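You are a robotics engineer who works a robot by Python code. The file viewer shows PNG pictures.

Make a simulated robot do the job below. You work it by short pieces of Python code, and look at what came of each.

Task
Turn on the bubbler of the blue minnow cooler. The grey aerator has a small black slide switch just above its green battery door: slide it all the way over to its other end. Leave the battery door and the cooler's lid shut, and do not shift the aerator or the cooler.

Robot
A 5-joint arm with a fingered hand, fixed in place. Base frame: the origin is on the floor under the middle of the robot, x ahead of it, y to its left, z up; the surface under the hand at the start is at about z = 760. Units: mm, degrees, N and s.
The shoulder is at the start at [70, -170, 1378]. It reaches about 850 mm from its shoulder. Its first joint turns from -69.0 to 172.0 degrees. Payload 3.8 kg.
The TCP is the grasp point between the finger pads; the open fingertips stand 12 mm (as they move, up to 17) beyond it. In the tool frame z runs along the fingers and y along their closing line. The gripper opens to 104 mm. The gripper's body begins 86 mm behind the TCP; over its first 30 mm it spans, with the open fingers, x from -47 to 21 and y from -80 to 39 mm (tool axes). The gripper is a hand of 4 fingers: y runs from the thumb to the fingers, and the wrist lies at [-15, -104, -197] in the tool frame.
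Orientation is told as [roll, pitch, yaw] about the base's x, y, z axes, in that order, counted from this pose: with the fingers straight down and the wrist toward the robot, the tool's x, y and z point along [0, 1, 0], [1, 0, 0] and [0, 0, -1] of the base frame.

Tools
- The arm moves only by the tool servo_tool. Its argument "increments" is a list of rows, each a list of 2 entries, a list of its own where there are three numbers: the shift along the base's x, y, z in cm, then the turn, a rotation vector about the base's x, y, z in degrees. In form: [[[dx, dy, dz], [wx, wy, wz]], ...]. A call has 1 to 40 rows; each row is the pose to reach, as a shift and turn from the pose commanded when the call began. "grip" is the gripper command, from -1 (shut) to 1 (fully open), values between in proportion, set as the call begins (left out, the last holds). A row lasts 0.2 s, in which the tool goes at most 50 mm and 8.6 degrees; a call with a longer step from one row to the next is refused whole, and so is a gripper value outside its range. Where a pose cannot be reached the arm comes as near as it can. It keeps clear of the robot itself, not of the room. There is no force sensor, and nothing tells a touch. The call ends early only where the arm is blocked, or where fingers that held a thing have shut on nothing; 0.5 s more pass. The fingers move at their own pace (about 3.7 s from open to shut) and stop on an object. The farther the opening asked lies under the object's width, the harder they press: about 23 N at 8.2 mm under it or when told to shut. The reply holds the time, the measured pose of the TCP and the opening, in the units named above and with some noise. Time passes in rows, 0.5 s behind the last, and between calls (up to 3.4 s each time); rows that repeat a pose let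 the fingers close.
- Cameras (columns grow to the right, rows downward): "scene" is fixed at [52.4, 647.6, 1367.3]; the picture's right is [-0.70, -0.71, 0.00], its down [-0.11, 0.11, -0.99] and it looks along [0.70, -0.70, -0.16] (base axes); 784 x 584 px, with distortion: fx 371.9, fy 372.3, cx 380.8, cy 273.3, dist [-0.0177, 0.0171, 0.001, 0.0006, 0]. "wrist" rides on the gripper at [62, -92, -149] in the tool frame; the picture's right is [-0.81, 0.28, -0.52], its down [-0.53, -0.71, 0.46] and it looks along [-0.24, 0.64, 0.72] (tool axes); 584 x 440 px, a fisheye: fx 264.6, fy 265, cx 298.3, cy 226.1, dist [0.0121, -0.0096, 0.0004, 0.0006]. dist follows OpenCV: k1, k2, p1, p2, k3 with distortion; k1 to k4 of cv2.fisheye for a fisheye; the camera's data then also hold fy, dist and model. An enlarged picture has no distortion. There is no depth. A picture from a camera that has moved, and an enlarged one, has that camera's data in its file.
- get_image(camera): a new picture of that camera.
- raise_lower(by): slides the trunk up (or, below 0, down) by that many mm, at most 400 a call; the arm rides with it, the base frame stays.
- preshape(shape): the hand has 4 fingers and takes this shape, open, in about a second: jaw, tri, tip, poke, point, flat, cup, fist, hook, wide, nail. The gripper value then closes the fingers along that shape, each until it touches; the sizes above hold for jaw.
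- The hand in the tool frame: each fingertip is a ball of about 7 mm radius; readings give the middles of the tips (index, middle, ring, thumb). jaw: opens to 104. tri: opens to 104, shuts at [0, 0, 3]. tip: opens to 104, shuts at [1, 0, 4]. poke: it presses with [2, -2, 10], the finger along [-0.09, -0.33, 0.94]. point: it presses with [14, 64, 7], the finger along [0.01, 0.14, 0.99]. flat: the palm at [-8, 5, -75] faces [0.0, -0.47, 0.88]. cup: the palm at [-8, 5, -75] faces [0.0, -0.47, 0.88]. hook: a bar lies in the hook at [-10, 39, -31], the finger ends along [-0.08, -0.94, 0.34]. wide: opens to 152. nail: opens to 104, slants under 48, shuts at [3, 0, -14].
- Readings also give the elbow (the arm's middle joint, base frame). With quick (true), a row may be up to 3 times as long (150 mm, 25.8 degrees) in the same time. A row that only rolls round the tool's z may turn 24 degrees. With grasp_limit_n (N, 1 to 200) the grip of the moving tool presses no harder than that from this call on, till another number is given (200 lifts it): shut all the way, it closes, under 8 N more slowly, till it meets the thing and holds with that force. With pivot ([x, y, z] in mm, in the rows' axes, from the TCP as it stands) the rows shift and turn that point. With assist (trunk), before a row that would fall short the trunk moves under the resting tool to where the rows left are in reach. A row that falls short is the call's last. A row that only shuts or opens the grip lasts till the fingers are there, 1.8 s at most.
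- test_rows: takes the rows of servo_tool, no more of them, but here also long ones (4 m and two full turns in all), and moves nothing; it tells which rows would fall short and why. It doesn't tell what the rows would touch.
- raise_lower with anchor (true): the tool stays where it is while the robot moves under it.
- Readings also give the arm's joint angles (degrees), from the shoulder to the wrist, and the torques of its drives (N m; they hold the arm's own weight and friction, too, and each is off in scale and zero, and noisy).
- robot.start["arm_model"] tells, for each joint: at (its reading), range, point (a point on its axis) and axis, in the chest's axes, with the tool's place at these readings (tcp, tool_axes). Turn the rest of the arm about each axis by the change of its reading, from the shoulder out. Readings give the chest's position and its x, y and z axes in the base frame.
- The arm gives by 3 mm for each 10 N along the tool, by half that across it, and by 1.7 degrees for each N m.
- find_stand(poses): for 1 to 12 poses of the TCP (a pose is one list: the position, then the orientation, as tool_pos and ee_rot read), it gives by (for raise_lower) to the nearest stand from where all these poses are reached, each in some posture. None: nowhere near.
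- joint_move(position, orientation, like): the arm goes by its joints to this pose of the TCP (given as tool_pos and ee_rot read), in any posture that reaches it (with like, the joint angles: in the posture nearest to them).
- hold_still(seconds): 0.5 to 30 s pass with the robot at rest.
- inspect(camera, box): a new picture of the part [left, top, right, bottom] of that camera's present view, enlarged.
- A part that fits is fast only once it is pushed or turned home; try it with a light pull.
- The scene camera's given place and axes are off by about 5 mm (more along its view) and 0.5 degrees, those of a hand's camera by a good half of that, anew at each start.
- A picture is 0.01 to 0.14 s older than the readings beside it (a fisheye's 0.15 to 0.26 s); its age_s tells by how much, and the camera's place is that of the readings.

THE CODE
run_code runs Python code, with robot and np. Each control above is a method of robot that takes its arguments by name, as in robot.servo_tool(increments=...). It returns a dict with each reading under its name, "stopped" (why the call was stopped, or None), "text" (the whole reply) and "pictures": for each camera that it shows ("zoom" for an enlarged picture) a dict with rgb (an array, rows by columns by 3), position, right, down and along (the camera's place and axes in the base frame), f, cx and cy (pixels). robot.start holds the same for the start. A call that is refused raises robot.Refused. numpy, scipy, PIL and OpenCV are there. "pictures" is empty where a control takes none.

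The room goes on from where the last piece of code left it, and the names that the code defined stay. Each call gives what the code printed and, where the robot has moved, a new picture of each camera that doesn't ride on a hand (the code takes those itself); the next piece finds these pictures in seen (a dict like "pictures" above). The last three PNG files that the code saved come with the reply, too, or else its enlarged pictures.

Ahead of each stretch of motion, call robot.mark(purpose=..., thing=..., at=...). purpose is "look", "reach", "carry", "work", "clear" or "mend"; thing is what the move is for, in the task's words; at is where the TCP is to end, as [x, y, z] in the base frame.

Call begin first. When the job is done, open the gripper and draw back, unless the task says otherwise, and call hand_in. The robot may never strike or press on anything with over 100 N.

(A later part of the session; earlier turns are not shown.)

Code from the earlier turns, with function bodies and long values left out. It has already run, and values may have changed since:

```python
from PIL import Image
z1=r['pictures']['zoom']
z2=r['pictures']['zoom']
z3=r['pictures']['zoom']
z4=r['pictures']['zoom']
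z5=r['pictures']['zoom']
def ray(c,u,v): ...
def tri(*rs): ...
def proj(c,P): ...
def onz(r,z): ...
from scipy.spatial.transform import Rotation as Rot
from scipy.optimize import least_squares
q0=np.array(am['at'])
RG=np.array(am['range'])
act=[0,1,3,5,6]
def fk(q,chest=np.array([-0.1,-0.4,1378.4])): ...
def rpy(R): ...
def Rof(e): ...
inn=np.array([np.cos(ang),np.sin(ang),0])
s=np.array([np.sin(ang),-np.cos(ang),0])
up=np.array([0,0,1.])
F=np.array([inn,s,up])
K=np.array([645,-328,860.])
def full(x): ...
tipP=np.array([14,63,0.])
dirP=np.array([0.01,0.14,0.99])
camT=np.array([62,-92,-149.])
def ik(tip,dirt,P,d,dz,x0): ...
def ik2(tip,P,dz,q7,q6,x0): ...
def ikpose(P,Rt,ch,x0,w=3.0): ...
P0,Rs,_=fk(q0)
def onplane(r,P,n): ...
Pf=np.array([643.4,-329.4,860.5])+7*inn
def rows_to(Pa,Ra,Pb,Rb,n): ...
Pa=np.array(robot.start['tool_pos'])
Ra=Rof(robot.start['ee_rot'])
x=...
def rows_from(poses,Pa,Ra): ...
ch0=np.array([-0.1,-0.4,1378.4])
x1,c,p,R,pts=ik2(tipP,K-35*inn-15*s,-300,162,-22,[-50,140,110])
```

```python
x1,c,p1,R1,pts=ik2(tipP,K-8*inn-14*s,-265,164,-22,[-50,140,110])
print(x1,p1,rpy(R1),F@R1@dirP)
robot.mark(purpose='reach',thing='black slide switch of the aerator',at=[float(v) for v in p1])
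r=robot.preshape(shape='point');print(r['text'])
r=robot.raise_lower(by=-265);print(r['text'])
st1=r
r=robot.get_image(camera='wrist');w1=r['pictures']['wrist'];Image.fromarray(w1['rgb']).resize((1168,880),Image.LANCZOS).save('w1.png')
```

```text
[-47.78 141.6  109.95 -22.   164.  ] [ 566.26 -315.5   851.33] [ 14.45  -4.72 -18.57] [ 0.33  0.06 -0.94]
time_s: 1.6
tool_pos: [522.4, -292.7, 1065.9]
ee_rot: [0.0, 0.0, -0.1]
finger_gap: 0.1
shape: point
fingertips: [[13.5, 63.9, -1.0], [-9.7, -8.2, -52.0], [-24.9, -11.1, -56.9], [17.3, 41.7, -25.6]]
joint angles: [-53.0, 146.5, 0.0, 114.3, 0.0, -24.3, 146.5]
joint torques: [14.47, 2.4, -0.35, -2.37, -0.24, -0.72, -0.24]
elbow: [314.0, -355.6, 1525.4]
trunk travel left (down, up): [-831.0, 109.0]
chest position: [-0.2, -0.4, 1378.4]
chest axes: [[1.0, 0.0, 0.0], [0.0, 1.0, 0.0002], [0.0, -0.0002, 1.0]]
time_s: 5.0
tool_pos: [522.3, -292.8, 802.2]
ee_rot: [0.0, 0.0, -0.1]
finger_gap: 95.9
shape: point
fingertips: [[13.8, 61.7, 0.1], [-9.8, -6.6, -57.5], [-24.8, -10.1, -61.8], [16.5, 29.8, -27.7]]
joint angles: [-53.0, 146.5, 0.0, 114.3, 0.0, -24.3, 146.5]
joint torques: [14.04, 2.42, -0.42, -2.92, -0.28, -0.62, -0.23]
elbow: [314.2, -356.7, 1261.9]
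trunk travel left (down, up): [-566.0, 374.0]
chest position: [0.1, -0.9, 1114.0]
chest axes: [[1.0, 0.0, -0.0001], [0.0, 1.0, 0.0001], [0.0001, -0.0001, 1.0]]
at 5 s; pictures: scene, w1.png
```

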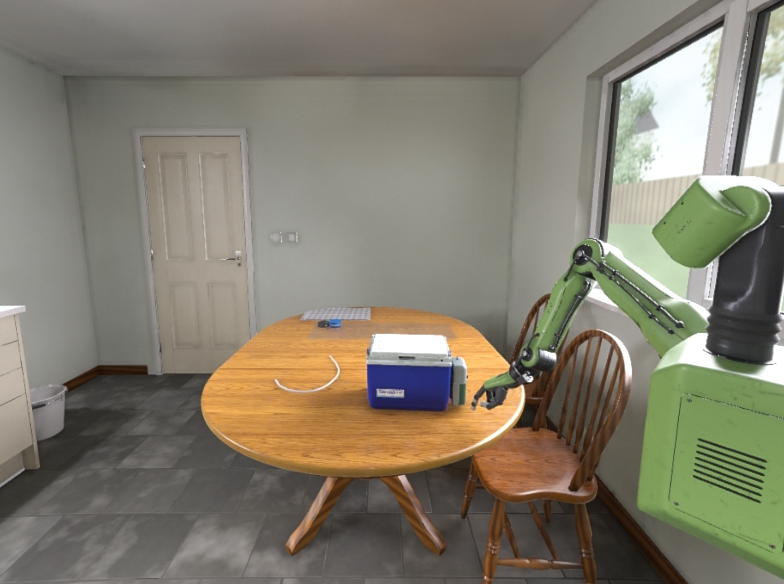

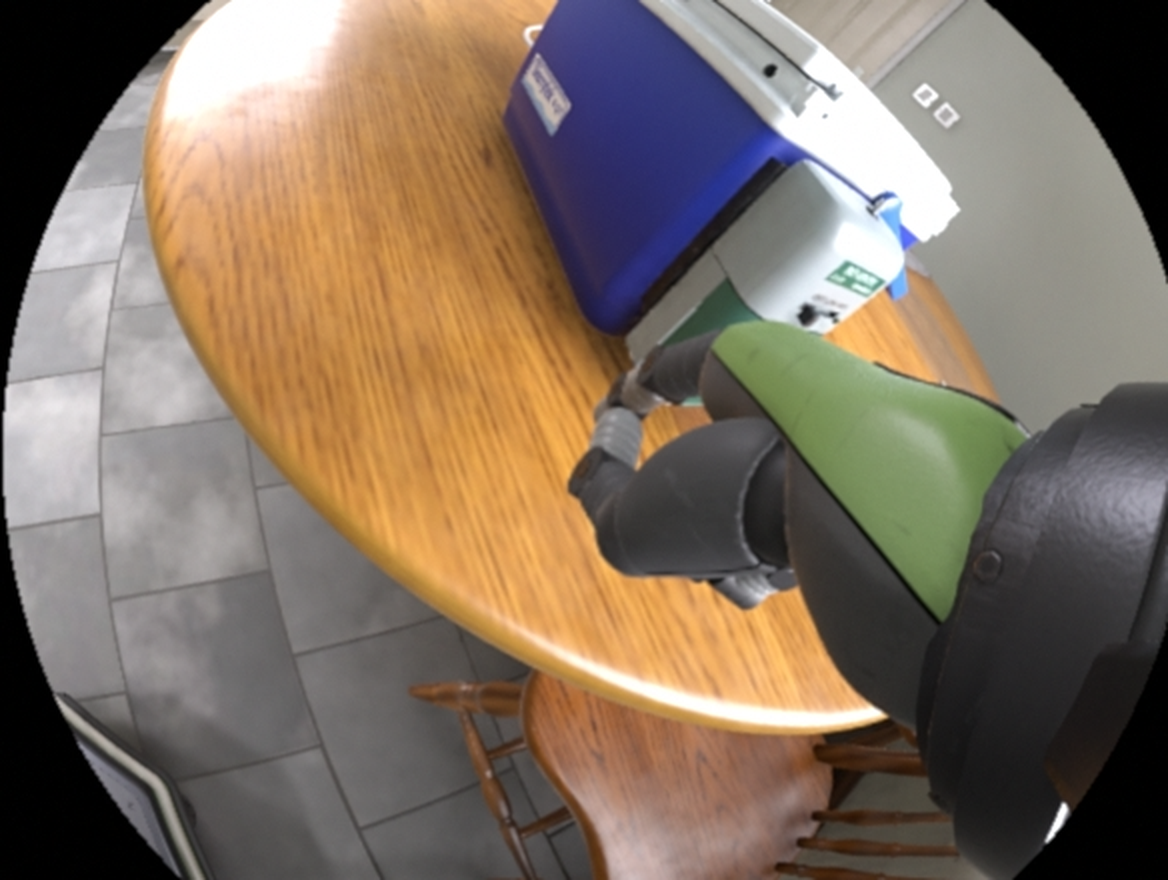

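```python
def zoom(cam,box,name,sc=2):
    r=robot.inspect(camera=cam,box=box);z=r['pictures']['zoom']
    h,w=z['rgb'].shape[:2]
    Image.fromarray(z['rgb']).resize((int(w*sc),int(h*sc)),Image.LANCZOS).save(name+'.png')
    z['st']={k:v for k,v in r.items() if k not in('pictures','text')}
    print(name,{k:v for k,v in z.items() if k not in('rgb','st')})
    return z
z6=zoom('wrist',[375,90,465,180],'z6')
z7=zoom('wrist',[280,160,360,240],'z7',1)
z8=zoom('scene',[440,350,530,420],'z8',2)
print(z8['st'])
```

```text
z6 {'position': array([ 429.3, -230.8,  950.3]), 'right': array([ 0.27, -0.81,  0.52]), 'down': array([-0.72, -0.53, -0.45]), 'along': array([ 0.64, -0.24, -0.73]), 'f': 1139.5, 'cx': -343.2, 'cy': 772.4, 'age_s': 0.243}
z7 {'position': array([ 429.3, -230.8,  950.3]), 'right': array([ 0.27, -0.81,  0.52]), 'down': array([-0.72, -0.53, -0.45]), 'along': array([ 0.64, -0.24, -0.73]), 'f': 1863.9, 'cx': 131.8, 'cy': 483.4, 'age_s': 0.243}
z8 {'position': array([  52.4,  647.6, 1367.3]), 'right': array([-0.7 , -0.71,  0.  ]), 'down': array([-0.11,  0.11, -0.99]), 'along': array([ 0.7 , -0.7 , -0.16]), 'f': 3101.9, 'cx': -478.8, 'cy': -639.6, 'age_s': 0.077}
{'stopped': None, '8.34 times; it has an f, cx and cy of its own': ''}
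at 5 s; pictures: z6.png, z7.png, z8.png
```

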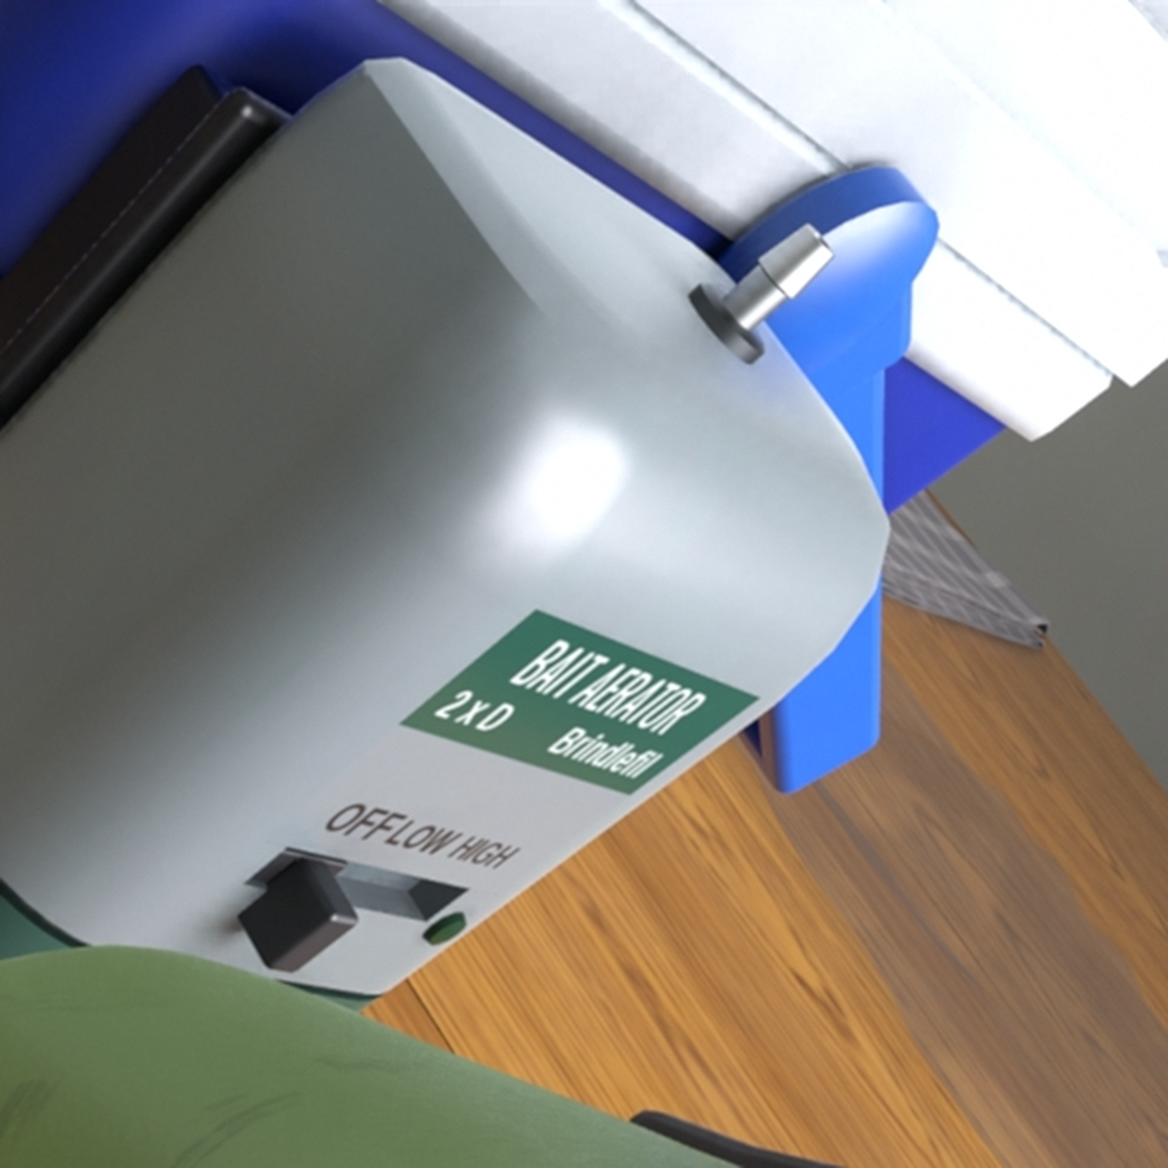

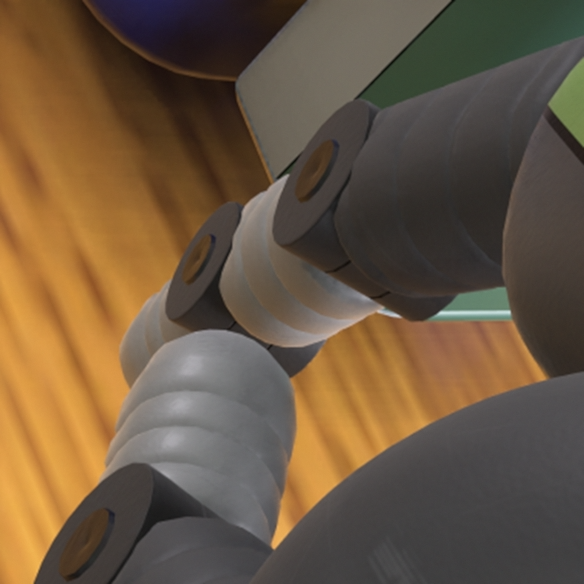

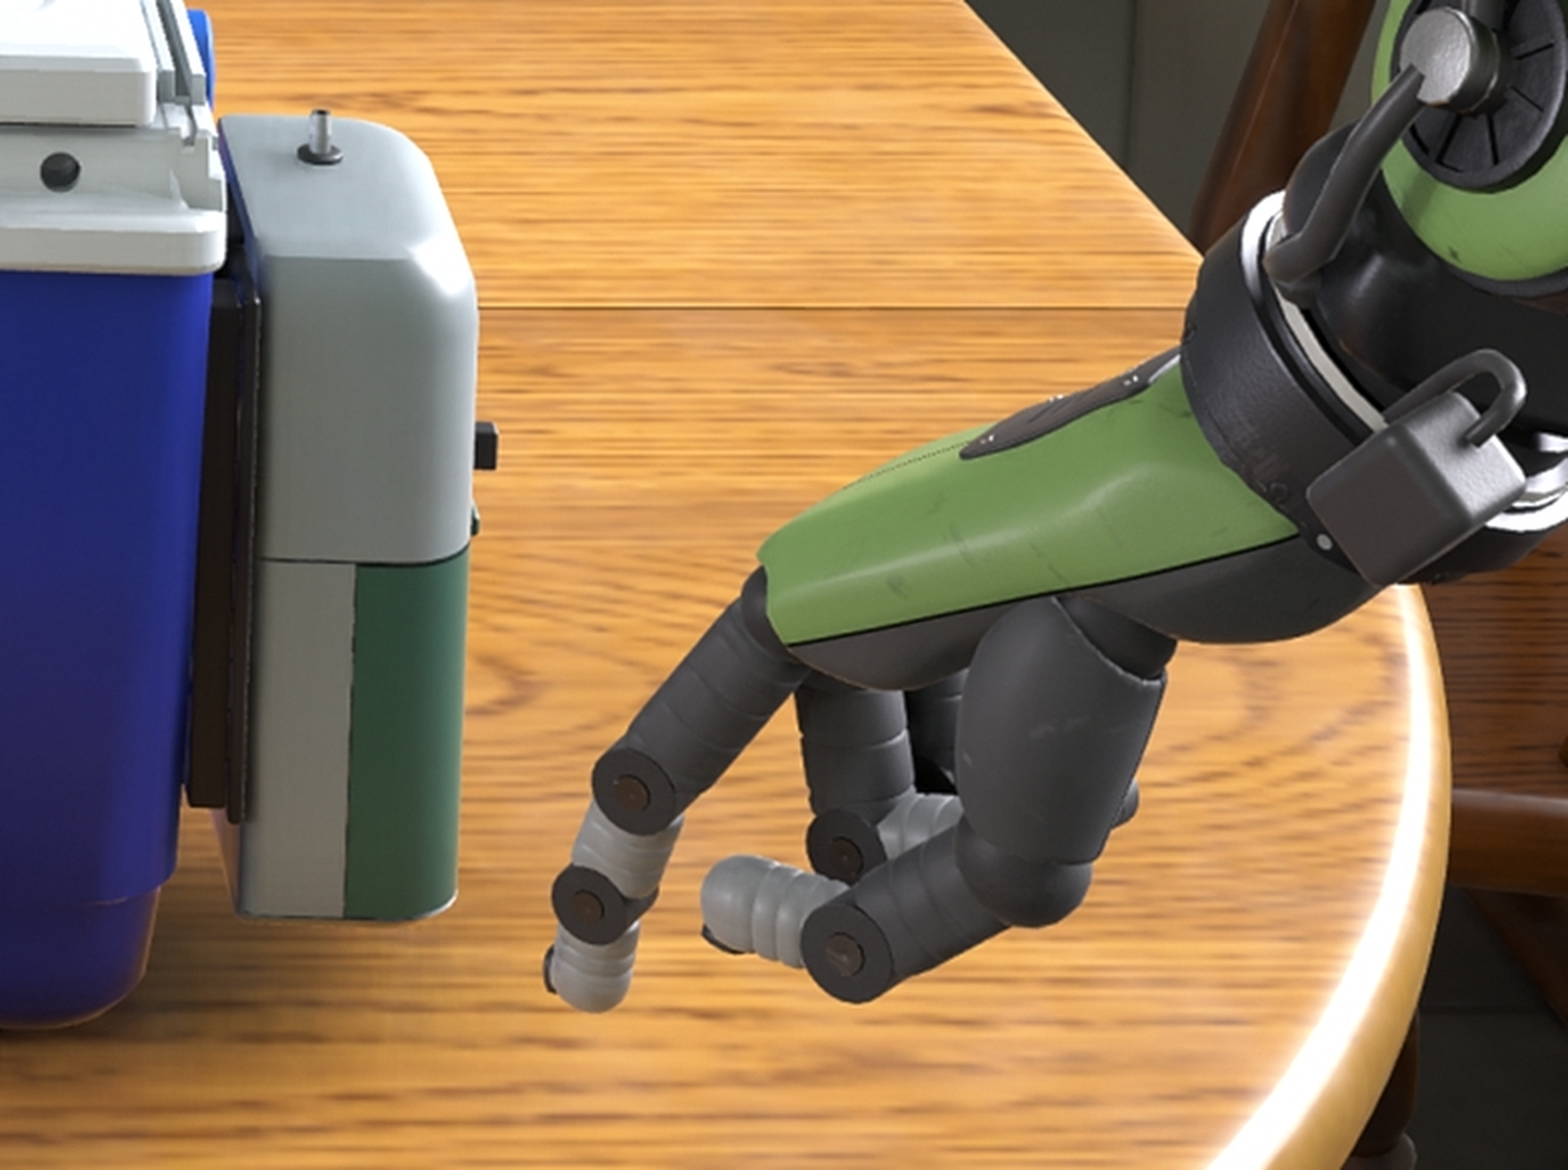

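```python
st0={k:v for k,v in robot.start.items() if k not in('pictures',)}
views={}
def addview(n,z,kind,grp): views[n]=dict(z=z,kind=kind,grp=grp)
for n,z in dict(z1=z1,z2=z2,z8=z8).items(): addview(n,z,'s',None)
for n,z in dict(z3=z3,z4=z4,z5=z5).items(): addview(n,z,'w',0)
for n,z in dict(z6=z6,z7=z7).items(): addview(n,z,'w',1)
def h(u,v): return ((u+.5)/2-.5,(v+.5)/2-.5)
obs={
'noztip':[('z2',(318,66)),('z8',h(320,113)),('z5',h(830,50)),('z6',h(820,240))],
'nozbase':[('z2',(318,90)),('z5',h(789,87)),('z6',h(733,319))],
'labTL':[('z5',h(483,467)),('z6',h(537,609))],
'labTR':[('z5',h(888,406)),('z6',h(759,697))],
'labBL':[('z5',h(420,522)),('z6',h(400,723))],
'labBR':[('z5',h(822,457)),('z6',h(632,795))],
'led':[('z5',h(707,538)),('z6',h(446,929))],
'slotTR':[('z5',h(697,521)),('z6',h(469,889))],
'slotBL':[('z5',h(374,589)),('z6',h(244,883))],
'kTL':[('z5',h(452,628)),('z6',h(337,918)),('z8',h(497,431))],
'kTR':[('z5',h(493,620)),('z6',h(358,920))],
'kBL':[('z5',h(421,658)),('z6',h(272,967)),('z8',h(496,470))],
'hole':[('z2',(165,100)),('z4',(266,350))],
'n0':[('z1',(203,171)),('z4',(257,141))],
'n6':[('z1',(461,178)),('z4',(314,300))],
'dip':[('z8',h(589,905)),('z7',(199,257))],
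'pip':[('z8',h(630,792)),('z7',(314,168))],
'tip_':[('z8',h(843,957)),('z7',(85,545))],
}
def tipw(st,i): return np.array(st['tool_pos'])+Rof(st['ee_rot'])@np.array(st['fingertips'][i])
known=[(tipw(st1,0),'z8',h(592,972),0.7),(tipw(st1,3),'z8',h(747,903),1.0),(tipw(st1,3),'z7',(212,415),1.0),(tipw(st1,0),'z7',(179,352),1.0)]
def camc(v,x):
    z=v['z'];C=np.array([z['right'],z['down'],z['along']]).T;p=np.array(z['position'],float)
    if v['kind']=='s': e=x[0:6]
    else: e=x[6:12]+(x[12+6*v['grp']:18+6*v['grp']] if v['grp'] is not None else 0)
    p=p+C@e[:3];C=C@Rot.from_rotvec(e[3:],degrees=True).as_matrix()
    return dict(position=p,right=C[:,0],down=C[:,1],along=C[:,2],f=z['f'],cx=z['cx'],cy=z['cy'])
def bundle(ng):
    names=list(obs);nc=12+6*ng
    X0=np.array([tri(*[ray(views[v]['z'],*uv) for v,uv in obs[n]])[0] for n in names])
    sig=np.r_[[5,5,8,.5,.5,.5],[3,3,3,.3,.3,.3],[.4,.4,.4,.08,.08,.08]*ng]
    def res(x):
        cs={n:camc(v,x) for n,v in views.items()};X=x[nc:].reshape(-1,3);o=[x[:nc]/sig]
        for i,n in enumerate(names):
            for v,uv in obs[n]:
                c=cs[v];d=(X[i]-c['position'])@c['along']
                o.append((proj(c,X[i])-uv)*d/c['f']/(0.8 if v in('z1','z4') else 0.3))
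        for P,v,uv,sg in known:
            c=cs[v];d=(P-c['position'])@c['along'];o.append((proj(c,P)-uv)*d/c['f']/sg)
        return np.concatenate(o)
    o=least_squares(res,np.r_[np.zeros(nc),X0.ravel()])
    print('cost',o.cost,'n',len(o.fun)-len(o.x));print(o.x[:nc].reshape(-1,6));print('known',o.fun[-2*len(known):])
    return o.x,dict(zip(names,o.x[nc:].reshape(-1,3)))
xb,X=bundle(2)
for n in X: print(n,X[n],F@(X[n]-X['kTL']))
d=X['labTR']+X['labBR']-X['labTL']-X['labBL'];print(np.degrees(np.arctan2(d[1],d[0])))
```

```text
cost 6.619753718391449 n 36
[[ 1.57 -1.27 -2.34  0.12  0.29 -0.14]
 [-0.1  -2.25  2.43  0.09  0.16 -0.14]
 [ 0.1   0.    0.04  0.    0.03 -0.  ]
 [-0.1  -0.04  0.01  0.01 -0.02 -0.01]]
known [-0.65  0.53  0.37 -0.93  0.7   0.09 -0.7   0.27]
noztip [ 674.5  -323.07  925.9 ] [31.94 21.73 53.43]
nozbase [ 674.35 -323.28  918.  ] [31.69 21.79 45.53]
labTL [ 634.05 -315.62  901.47] [  6.02 -10.21  29.  ]
labTR [ 662.55 -348.94  901.65] [ 6.06 33.64 29.18]
labBL [ 634.14 -315.81  888.47] [  5.97 -10.    16.  ]
labBR [ 662.87 -349.39  888.72] [ 6.   34.19 16.25]
led [ 661.5  -348.39  868.84] [ 5.61 32.54 -3.63]
slotTR [ 659.18 -345.08  873.92] [ 6.   28.52  1.45]
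slotBL [ 637.7  -319.69  868.61] [ 6.15 -4.75 -3.86]
kTL [ 636.1  -327.29  872.47] [0. 0. 0.]
kTR [ 639.15 -330.5   872.22] [ 0.23  4.42 -0.25]
kBL [ 636.17 -327.52  864.94] [-0.1   0.22 -7.53]
hole [ 680.03 -246.17  934.46] [ 86.09 -33.16  61.99]
n0 [ 835.54 -155.65  958.45] [263.13  -0.99  85.98]
n6 [ 720.54 -255.1   958.87] [111.09  -0.06  86.4 ]
dip [ 580.73 -272.07  819.33] [ -6.25 -77.95 -53.14]
pip [ 573.45 -271.78  843.37] [-11.58 -82.9  -29.1 ]
tip_ [ 529.81 -268.54  830.44] [ -42.66 -113.71  -42.03]
-49.45407200476508
at 5 s; pictures: none, as the robot has not moved
```

```python
import cv2
z9=zoom('wrist',[392,140,428,172],'z9',2);addview('z9',z9,'w',1)
O=X['kTL'].copy()
def W(a,b,c): return O+a*inn+b*s+c*up
def overlay(vn,boxes,name,crop=None,sc=2,pts=()):
    v=views[vn];c=camc(v,xb);im=cv2.resize(v['z']['rgb'],None,fx=sc,fy=sc,interpolation=cv2.INTER_CUBIC)
    im=(255*(im/255.)**0.6).astype(np.uint8)
    f=lambda P: tuple(int(round(t*16)) for t in (proj(c,P)+.5)*sc-.5)
    for (lo,hi,col) in boxes:
        cs=[(a,b,cc) for a in(lo[0],hi[0]) for b in(lo[1],hi[1]) for cc in(lo[2],hi[2])]
        for i in range(8):
            for j in (1,2,4):
                if not i&j: cv2.line(im,f(W(*cs[i])),f(W(*cs[i|j])),col,1,cv2.LINE_AA,4)
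    for P,rad,col in pts:
        cv2.circle(im,f(P),int(16*sc*rad*c['f']/((P-c['position'])@c['along'])),col,1,cv2.LINE_AA,4)
    if crop: im=im[crop[1]*sc:crop[3]*sc,crop[0]*sc:crop[2]*sc]
    Image.fromarray(im).save(name+'.png')
bx=[((0,0,-7.5),(6,4.5,0),(255,0,0)),((6,-4.75,-3.9),(6,28.5,1.45),(0,255,255))]
overlay('z9',bx,'o1');overlay('z5',bx,'o2',crop=(160,220,400,370),sc=5)
```

```text
z9 {'position': array([ 429.3, -230.8,  950.3]), 'right': array([ 0.27, -0.81,  0.52]), 'down': array([-0.72, -0.53, -0.45]), 'along': array([ 0.64, -0.24, -0.73]), 'f': 2178.6, 'cx': -719.2, 'cy': 926.7, 'age_s': 0.243}
at 5 s; pictures: z9.png, o1.png, o2.png
```

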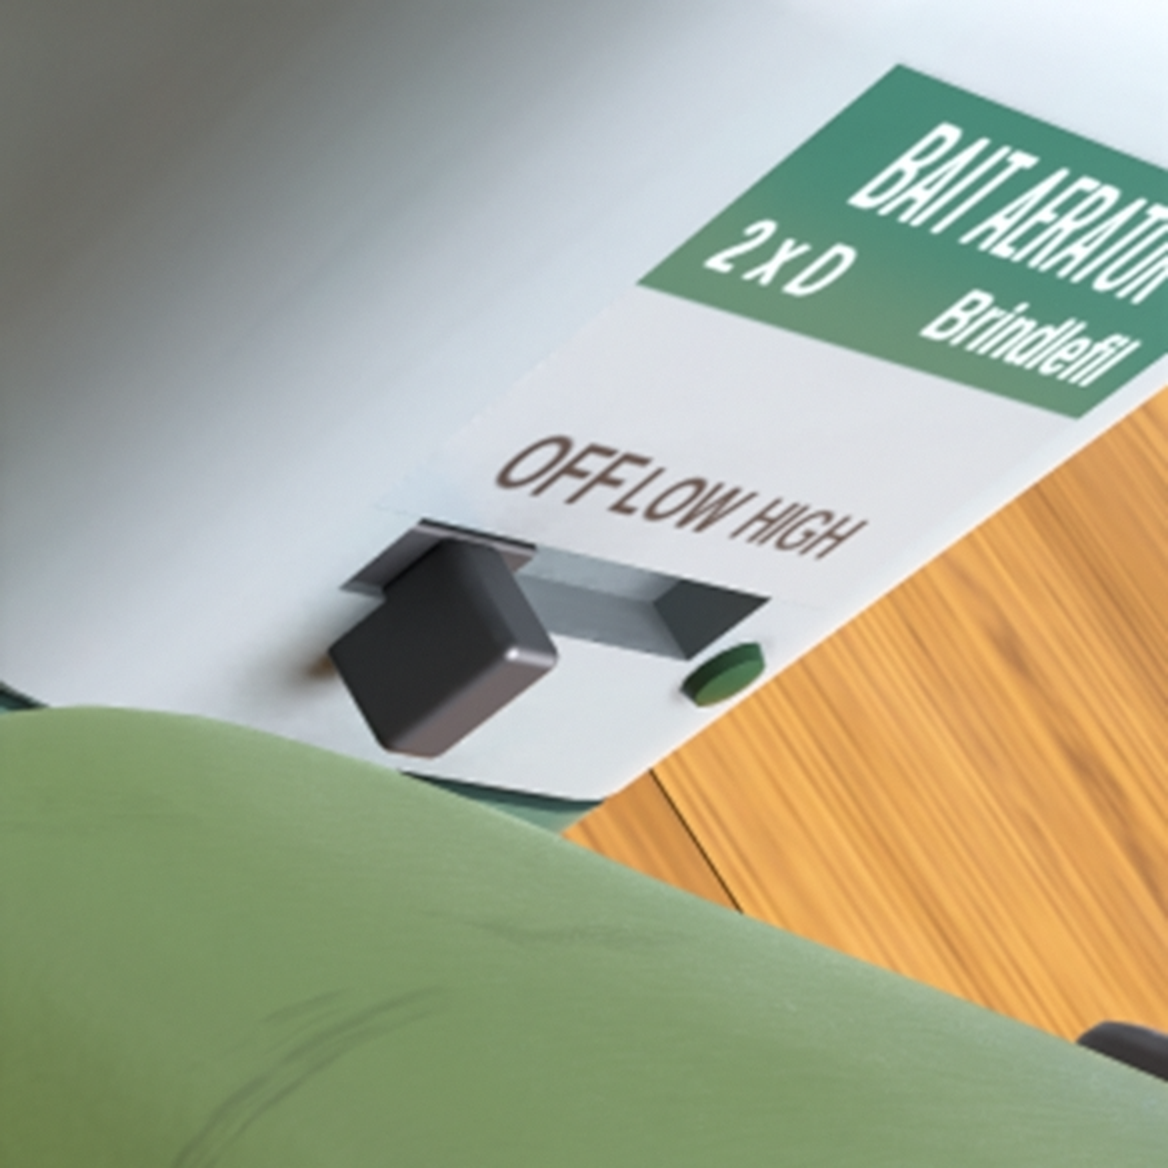

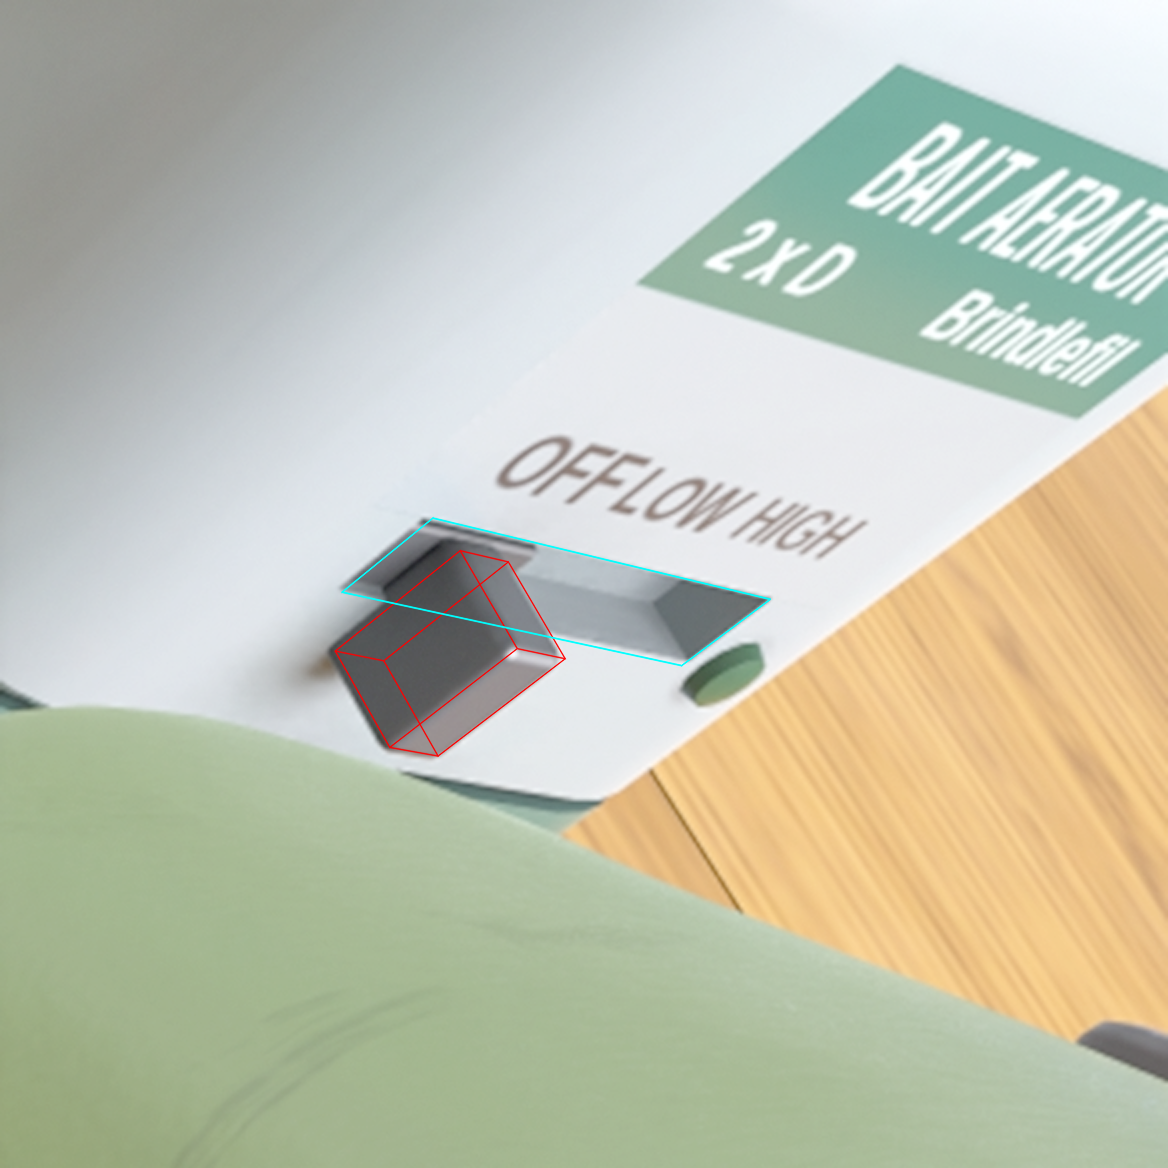

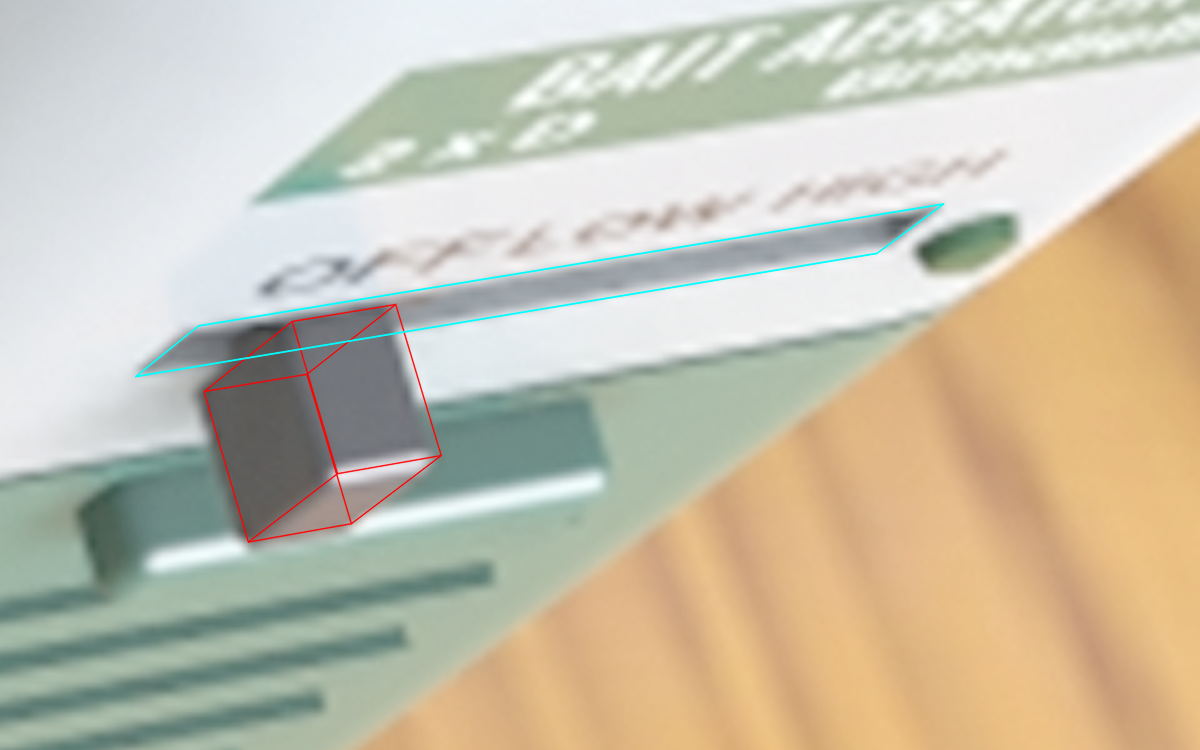

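```python
tipT=np.array(st1['fingertips'][0]);DZ=-264.6;CH=ch0+[0,0,DZ]
xc=q0[act].copy();Pc,Rc,_=fk(full(xc),CH)
t0=Pc+Rc@tipT;print(F@(t0-O),F@(tipw(st1,0)-O))
t1=W(-7,-14,-4)
n=8;poses=[];x=xc
for i in range(1,n+1):
    t=i/n;u=t*t*(3-2*t)
    x,c,p,R,pts=ik2(tipT,t0+(t1-t0)*u-inn*4*np.sin(np.pi*u),DZ,xc[4]+(165-xc[4])*u,xc[3]+(-24-xc[3])*u,x[:3])
    poses.append((p,R));print(x.round(1),round(c,3),F@(p+R@tipT-O),'thumb',F@(p+R@np.array(st1['fingertips'][3])-O),F@R@dirP)
rows=rows_from(poses,Pc,Rc)
tr=robot.test_rows(increments=rows);print(tr['text'])
if tr['text'].startswith('every row'):
    robot.mark(purpose='reach',thing='black slide switch of the aerator',at=[float(v) for v in p])
    st2=robot.servo_tool(increments=rows);print(st2['text'])
    xc=x;Pc,Rc=p,R
    print('model',Pc,rpy(Rc),'tip meas',F@(tipw(st2,0)-O))
    z10=zoom('wrist',[270,140,370,240],'z10',2)
    z11=zoom('scene',[445,355,495,395],'z11',2)
```

```text
[ -8.93 -71.16 -70.18] [ -8.31 -70.46 -70.37]
[-52.6 145.9 114.3 -24.3 147.3] 0.0 [ -9.39 -68.7  -67.34] thumb [-31.85 -91.69 -39.68] [ 0.13  0.08 -0.99]
[-51.6 144.5 114.4 -24.2 149.4] 0.0 [-10.52 -62.23 -59.84] thumb [-32.88 -85.77 -32.58] [ 0.16  0.07 -0.99]
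[-50.3 142.7 114.3 -24.2 152.3] 0.0 [-11.68 -53.07 -49.24] thumb [-33.89 -77.38 -22.53] [ 0.2   0.05 -0.98]
[-48.9 141.1 114.1 -24.1 155.7] 0.0 [-11.97 -42.58 -37.09] thumb [-33.99 -67.73 -11.01] [ 0.26  0.05 -0.97]
[-47.7 140.1 113.7 -24.1 159.1] 0.0 [-10.97 -32.08 -24.94] thumb [-32.78 -58.05   0.51] [ 0.3   0.04 -0.95]
[-46.8 139.7 113.2 -24.  162.1] 0.0 [ -9.19 -22.93 -14.34] thumb [-30.81 -49.58  10.56] [ 0.34  0.05 -0.94]
[-46.2 139.6 112.8 -24.  164.2] 0.0 [ -7.62 -16.46  -6.84] thumb [-29.09 -43.58  17.67] [ 0.36  0.05 -0.93]
[-46.  139.6 112.6 -24.  165. ] 0.0 [ -7. -14.  -4.] thumb [-28.41 -41.3   20.37] [ 0.37  0.05 -0.93]
every row is in reach
fingertips at the last pose, as now bent (base frame): [[622.0, -321.0, 868.0], [540.0, -332.0, 909.0], [531.0, -346.0, 909.0], [588.0, -314.0, 892.0]]
time_s: 7.0
tool_pos: [559.7, -311.4, 858.4]
ee_rot: [17.1, -5.3, -20.7]
finger_gap: 95.9
shape: point
fingertips: [[13.8, 61.7, 0.1], [-9.8, -6.6, -57.5], [-24.8, -10.1, -61.8], [16.5, 29.8, -27.7]]
joint angles: [-46.0, 139.7, 0.0, 112.6, 0.0, -24.2, 165.0]
joint torques: [14.05, 3.29, -0.28, -3.51, -0.25, -0.92, -0.26]
elbow: [276.7, -390.7, 1273.2]
joints allow a turn about the tool's z of: [0.0, 0.0]
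trunk travel left (down, up): [-566.0, 374.0]
chest position: [-0.1, -1.2, 1114.3]
chest axes: [[1.0, 0.0, 0.0], [0.0, 1.0, 0.0003], [0.0, -0.0003, 1.0]]
model [ 559.88 -311.93  858.95] [ 17.16  -5.17 -20.73] tip meas [ -6.77 -14.56  -4.43]
z10 {'position': array([ 466.7, -260. , 1008.5]), 'right': array([-0.09, -0.96,  0.28]), 'down': array([-0.75, -0.12, -0.65]), 'along': array([ 0.66, -0.27, -0.7 ]), 'f': 1464.0, 'cx': 162.6, 'cy': 505.3, 'age_s': 0.238}
z11 {'position': array([  52.4,  647.6, 1367.3]), 'right': array([-0.7 , -0.71,  0.  ]), 'down': array([-0.11,  0.11, -0.99]), 'along': array([ 0.7 , -0.7 , -0.16]), 'f': 5435.0, 'cx': -913.2, 'cy': -1193.6, 'age_s': 0.105}
at 7 s; pictures: scene, z10.png, z11.png
```

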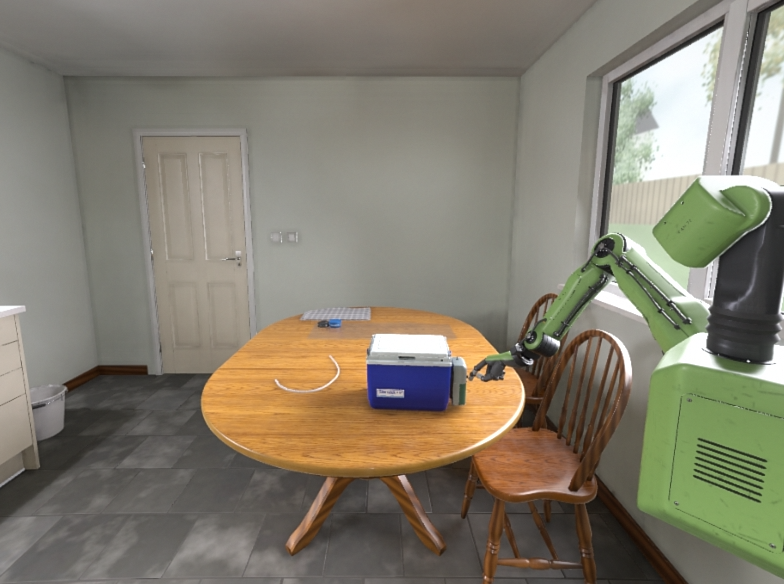

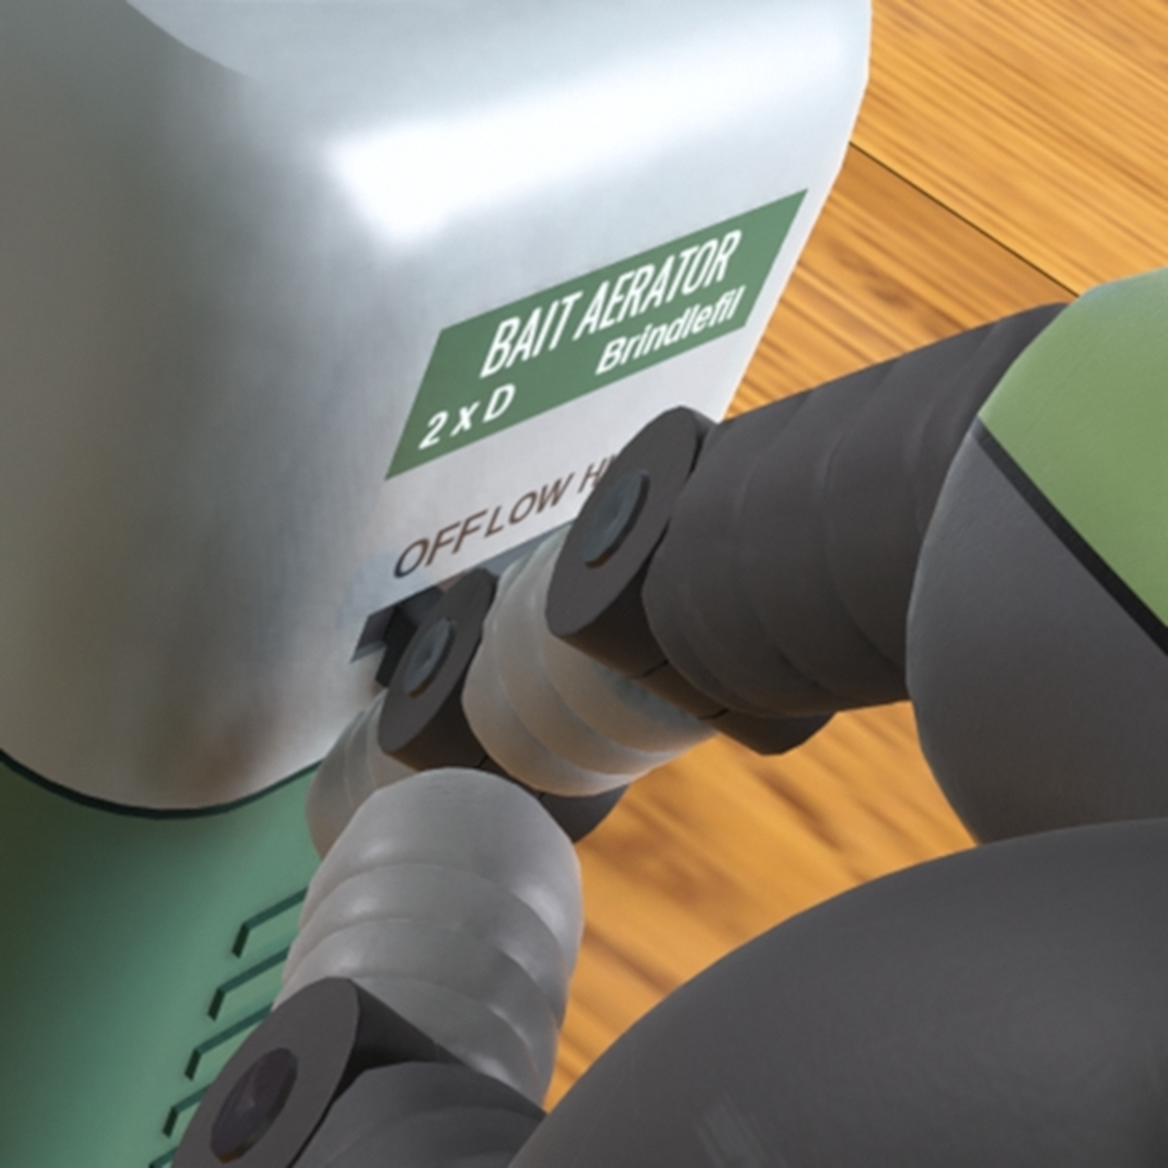

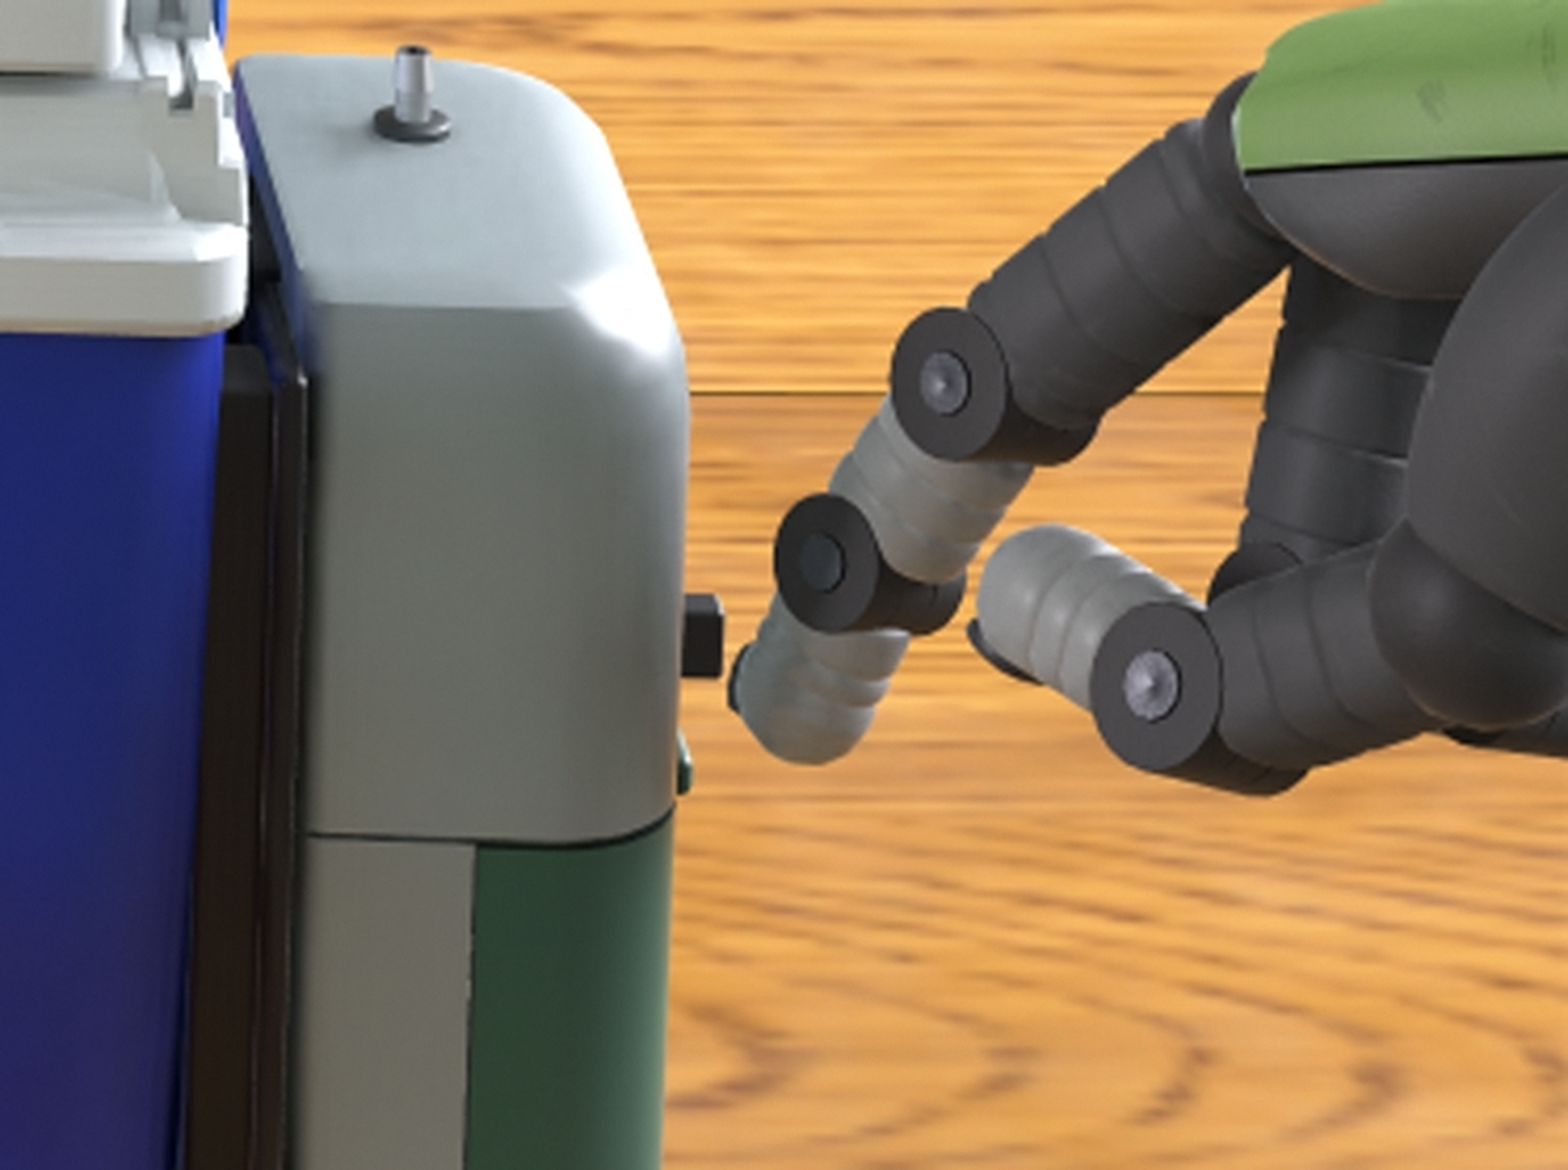

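```python
addview('z10',z10,'w',2);addview('z11',z11,'s',None)
obs['labTL'].append(('z10',h(441,330)));obs['labTR'].append(('z10',h(808,188)))
obs['labBL'].append(('z10',h(385,479)));obs['labBR'].append(('z10',h(744,327)))
obs['slotBL'].append(('z10',h(350,661)))
obs['labTL'].append(('z9',h(898,63)));obs['labBL'].append(('z9',h(636,283)));obs['labBR'].append(('z9',h(1080,419)))
obs['noztip'].append(('z11',h(413,50)));obs['kTL'].append(('z11',h(724,610)));obs['kBL'].append(('z11',h(722,678)))
obs['dip2']=[('z10',h(428,656)),('z11',h(819,562))]
obs['pip2']=[('z10',h(611,518)),('z11',h(942,383))]
obs['tip2']=[('z10',h(252,1102)),('z11',h(1150,685))]
obs['idx2']=[('z10',h(400,800)),('z11',h(808,697))]
known+= [(tipw(st2,0),'z11',h(808,697),0.5),(tipw(st2,3),'z11',h(1058,607),1.0)]
xb,X=bundle(3)
for n in X: print(n,X[n],F@(X[n]-O))
print('tip',F@(tipw(st2,0)-O))
pts=[(tipw(st2,0),7,(255,255,0)),(tipw(st2,3),8,(255,255,0))]
overlay('z10',bx,'o1',pts=pts);overlay('z11',bx,'o2',pts=pts,crop=(280,220,560,420),sc=4)
```

```text
cost 13.508594127408324 n 66
[[ 3.7   0.23 -0.13  0.17  0.27  0.06]
 [-0.6  -2.04  3.49 -0.02  0.23 -0.04]
 [ 0.12 -0.06  0.07  0.02  0.04  0.  ]
 [ 0.   -0.13 -0.1   0.03  0.   -0.  ]
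 [-0.13  0.15  0.09 -0.05 -0.02 -0.01]]
known [-0.48 -0.27  0.46 -1.63  0.84 -0.36 -0.66 -0.28 -0.53  1.53  1.05 -0.41]
noztip [ 674.39 -323.7   925.02] [31.44 22.13 52.55]
nozbase [ 674.27 -323.92  917.11] [31.21 22.22 44.64]
labTL [ 634.17 -316.18  900.57] [ 5.75 -9.71 28.1 ]
labTR [ 662.5  -349.59  900.84] [ 5.59 34.1  28.37]
labBL [ 634.3  -316.35  887.55] [ 5.74 -9.49 15.08]
labBR [ 662.78 -349.96  887.82] [ 5.56 34.56 15.35]
led [ 661.42 -349.    867.99] [ 5.15 32.95 -4.48]
slotTR [ 659.11 -345.68  873.07] [ 5.55 28.93  0.6 ]
slotBL [ 637.75 -320.21  867.79] [ 5.85 -4.31 -4.68]
kTL [ 636.11 -327.84  871.59] [-0.35  0.43 -0.88]
kTR [ 639.14 -331.06  871.37] [-0.14  4.83 -1.11]
kBL [ 636.22 -328.1   863.96] [-0.43  0.69 -8.51]
hole [ 679.83 -246.9   933.7 ] [ 85.46 -32.73  61.23]
n0 [ 835.28 -156.99  957.98] [262.06  -0.15  85.51]
n6 [ 720.25 -255.89  958.2 ] [110.36   0.36  85.73]
dip [ 581.03 -272.54  818.4 ] [ -6.32 -77.4  -54.07]
pip [ 573.66 -272.18  842.46] [-11.69 -82.46 -30.01]
tip_ [ 530.11 -268.86  829.46] [ -42.64 -113.27  -43.01]
dip2 [ 619.21 -318.53  885.14] [ -7.16 -17.63  12.67]
pip2 [ 607.25 -321.32  907.76] [-18.06 -23.28  35.29]
tip2 [ 569.97 -299.68  893.5 ] [-32.36 -63.95  21.03]
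idx2 [ 622.3  -322.2   868.27] [ -7.19 -12.83  -4.2 ]
tip [ -6.77 -14.56  -4.43]
at 7 s; pictures: o1.png, o2.png
```

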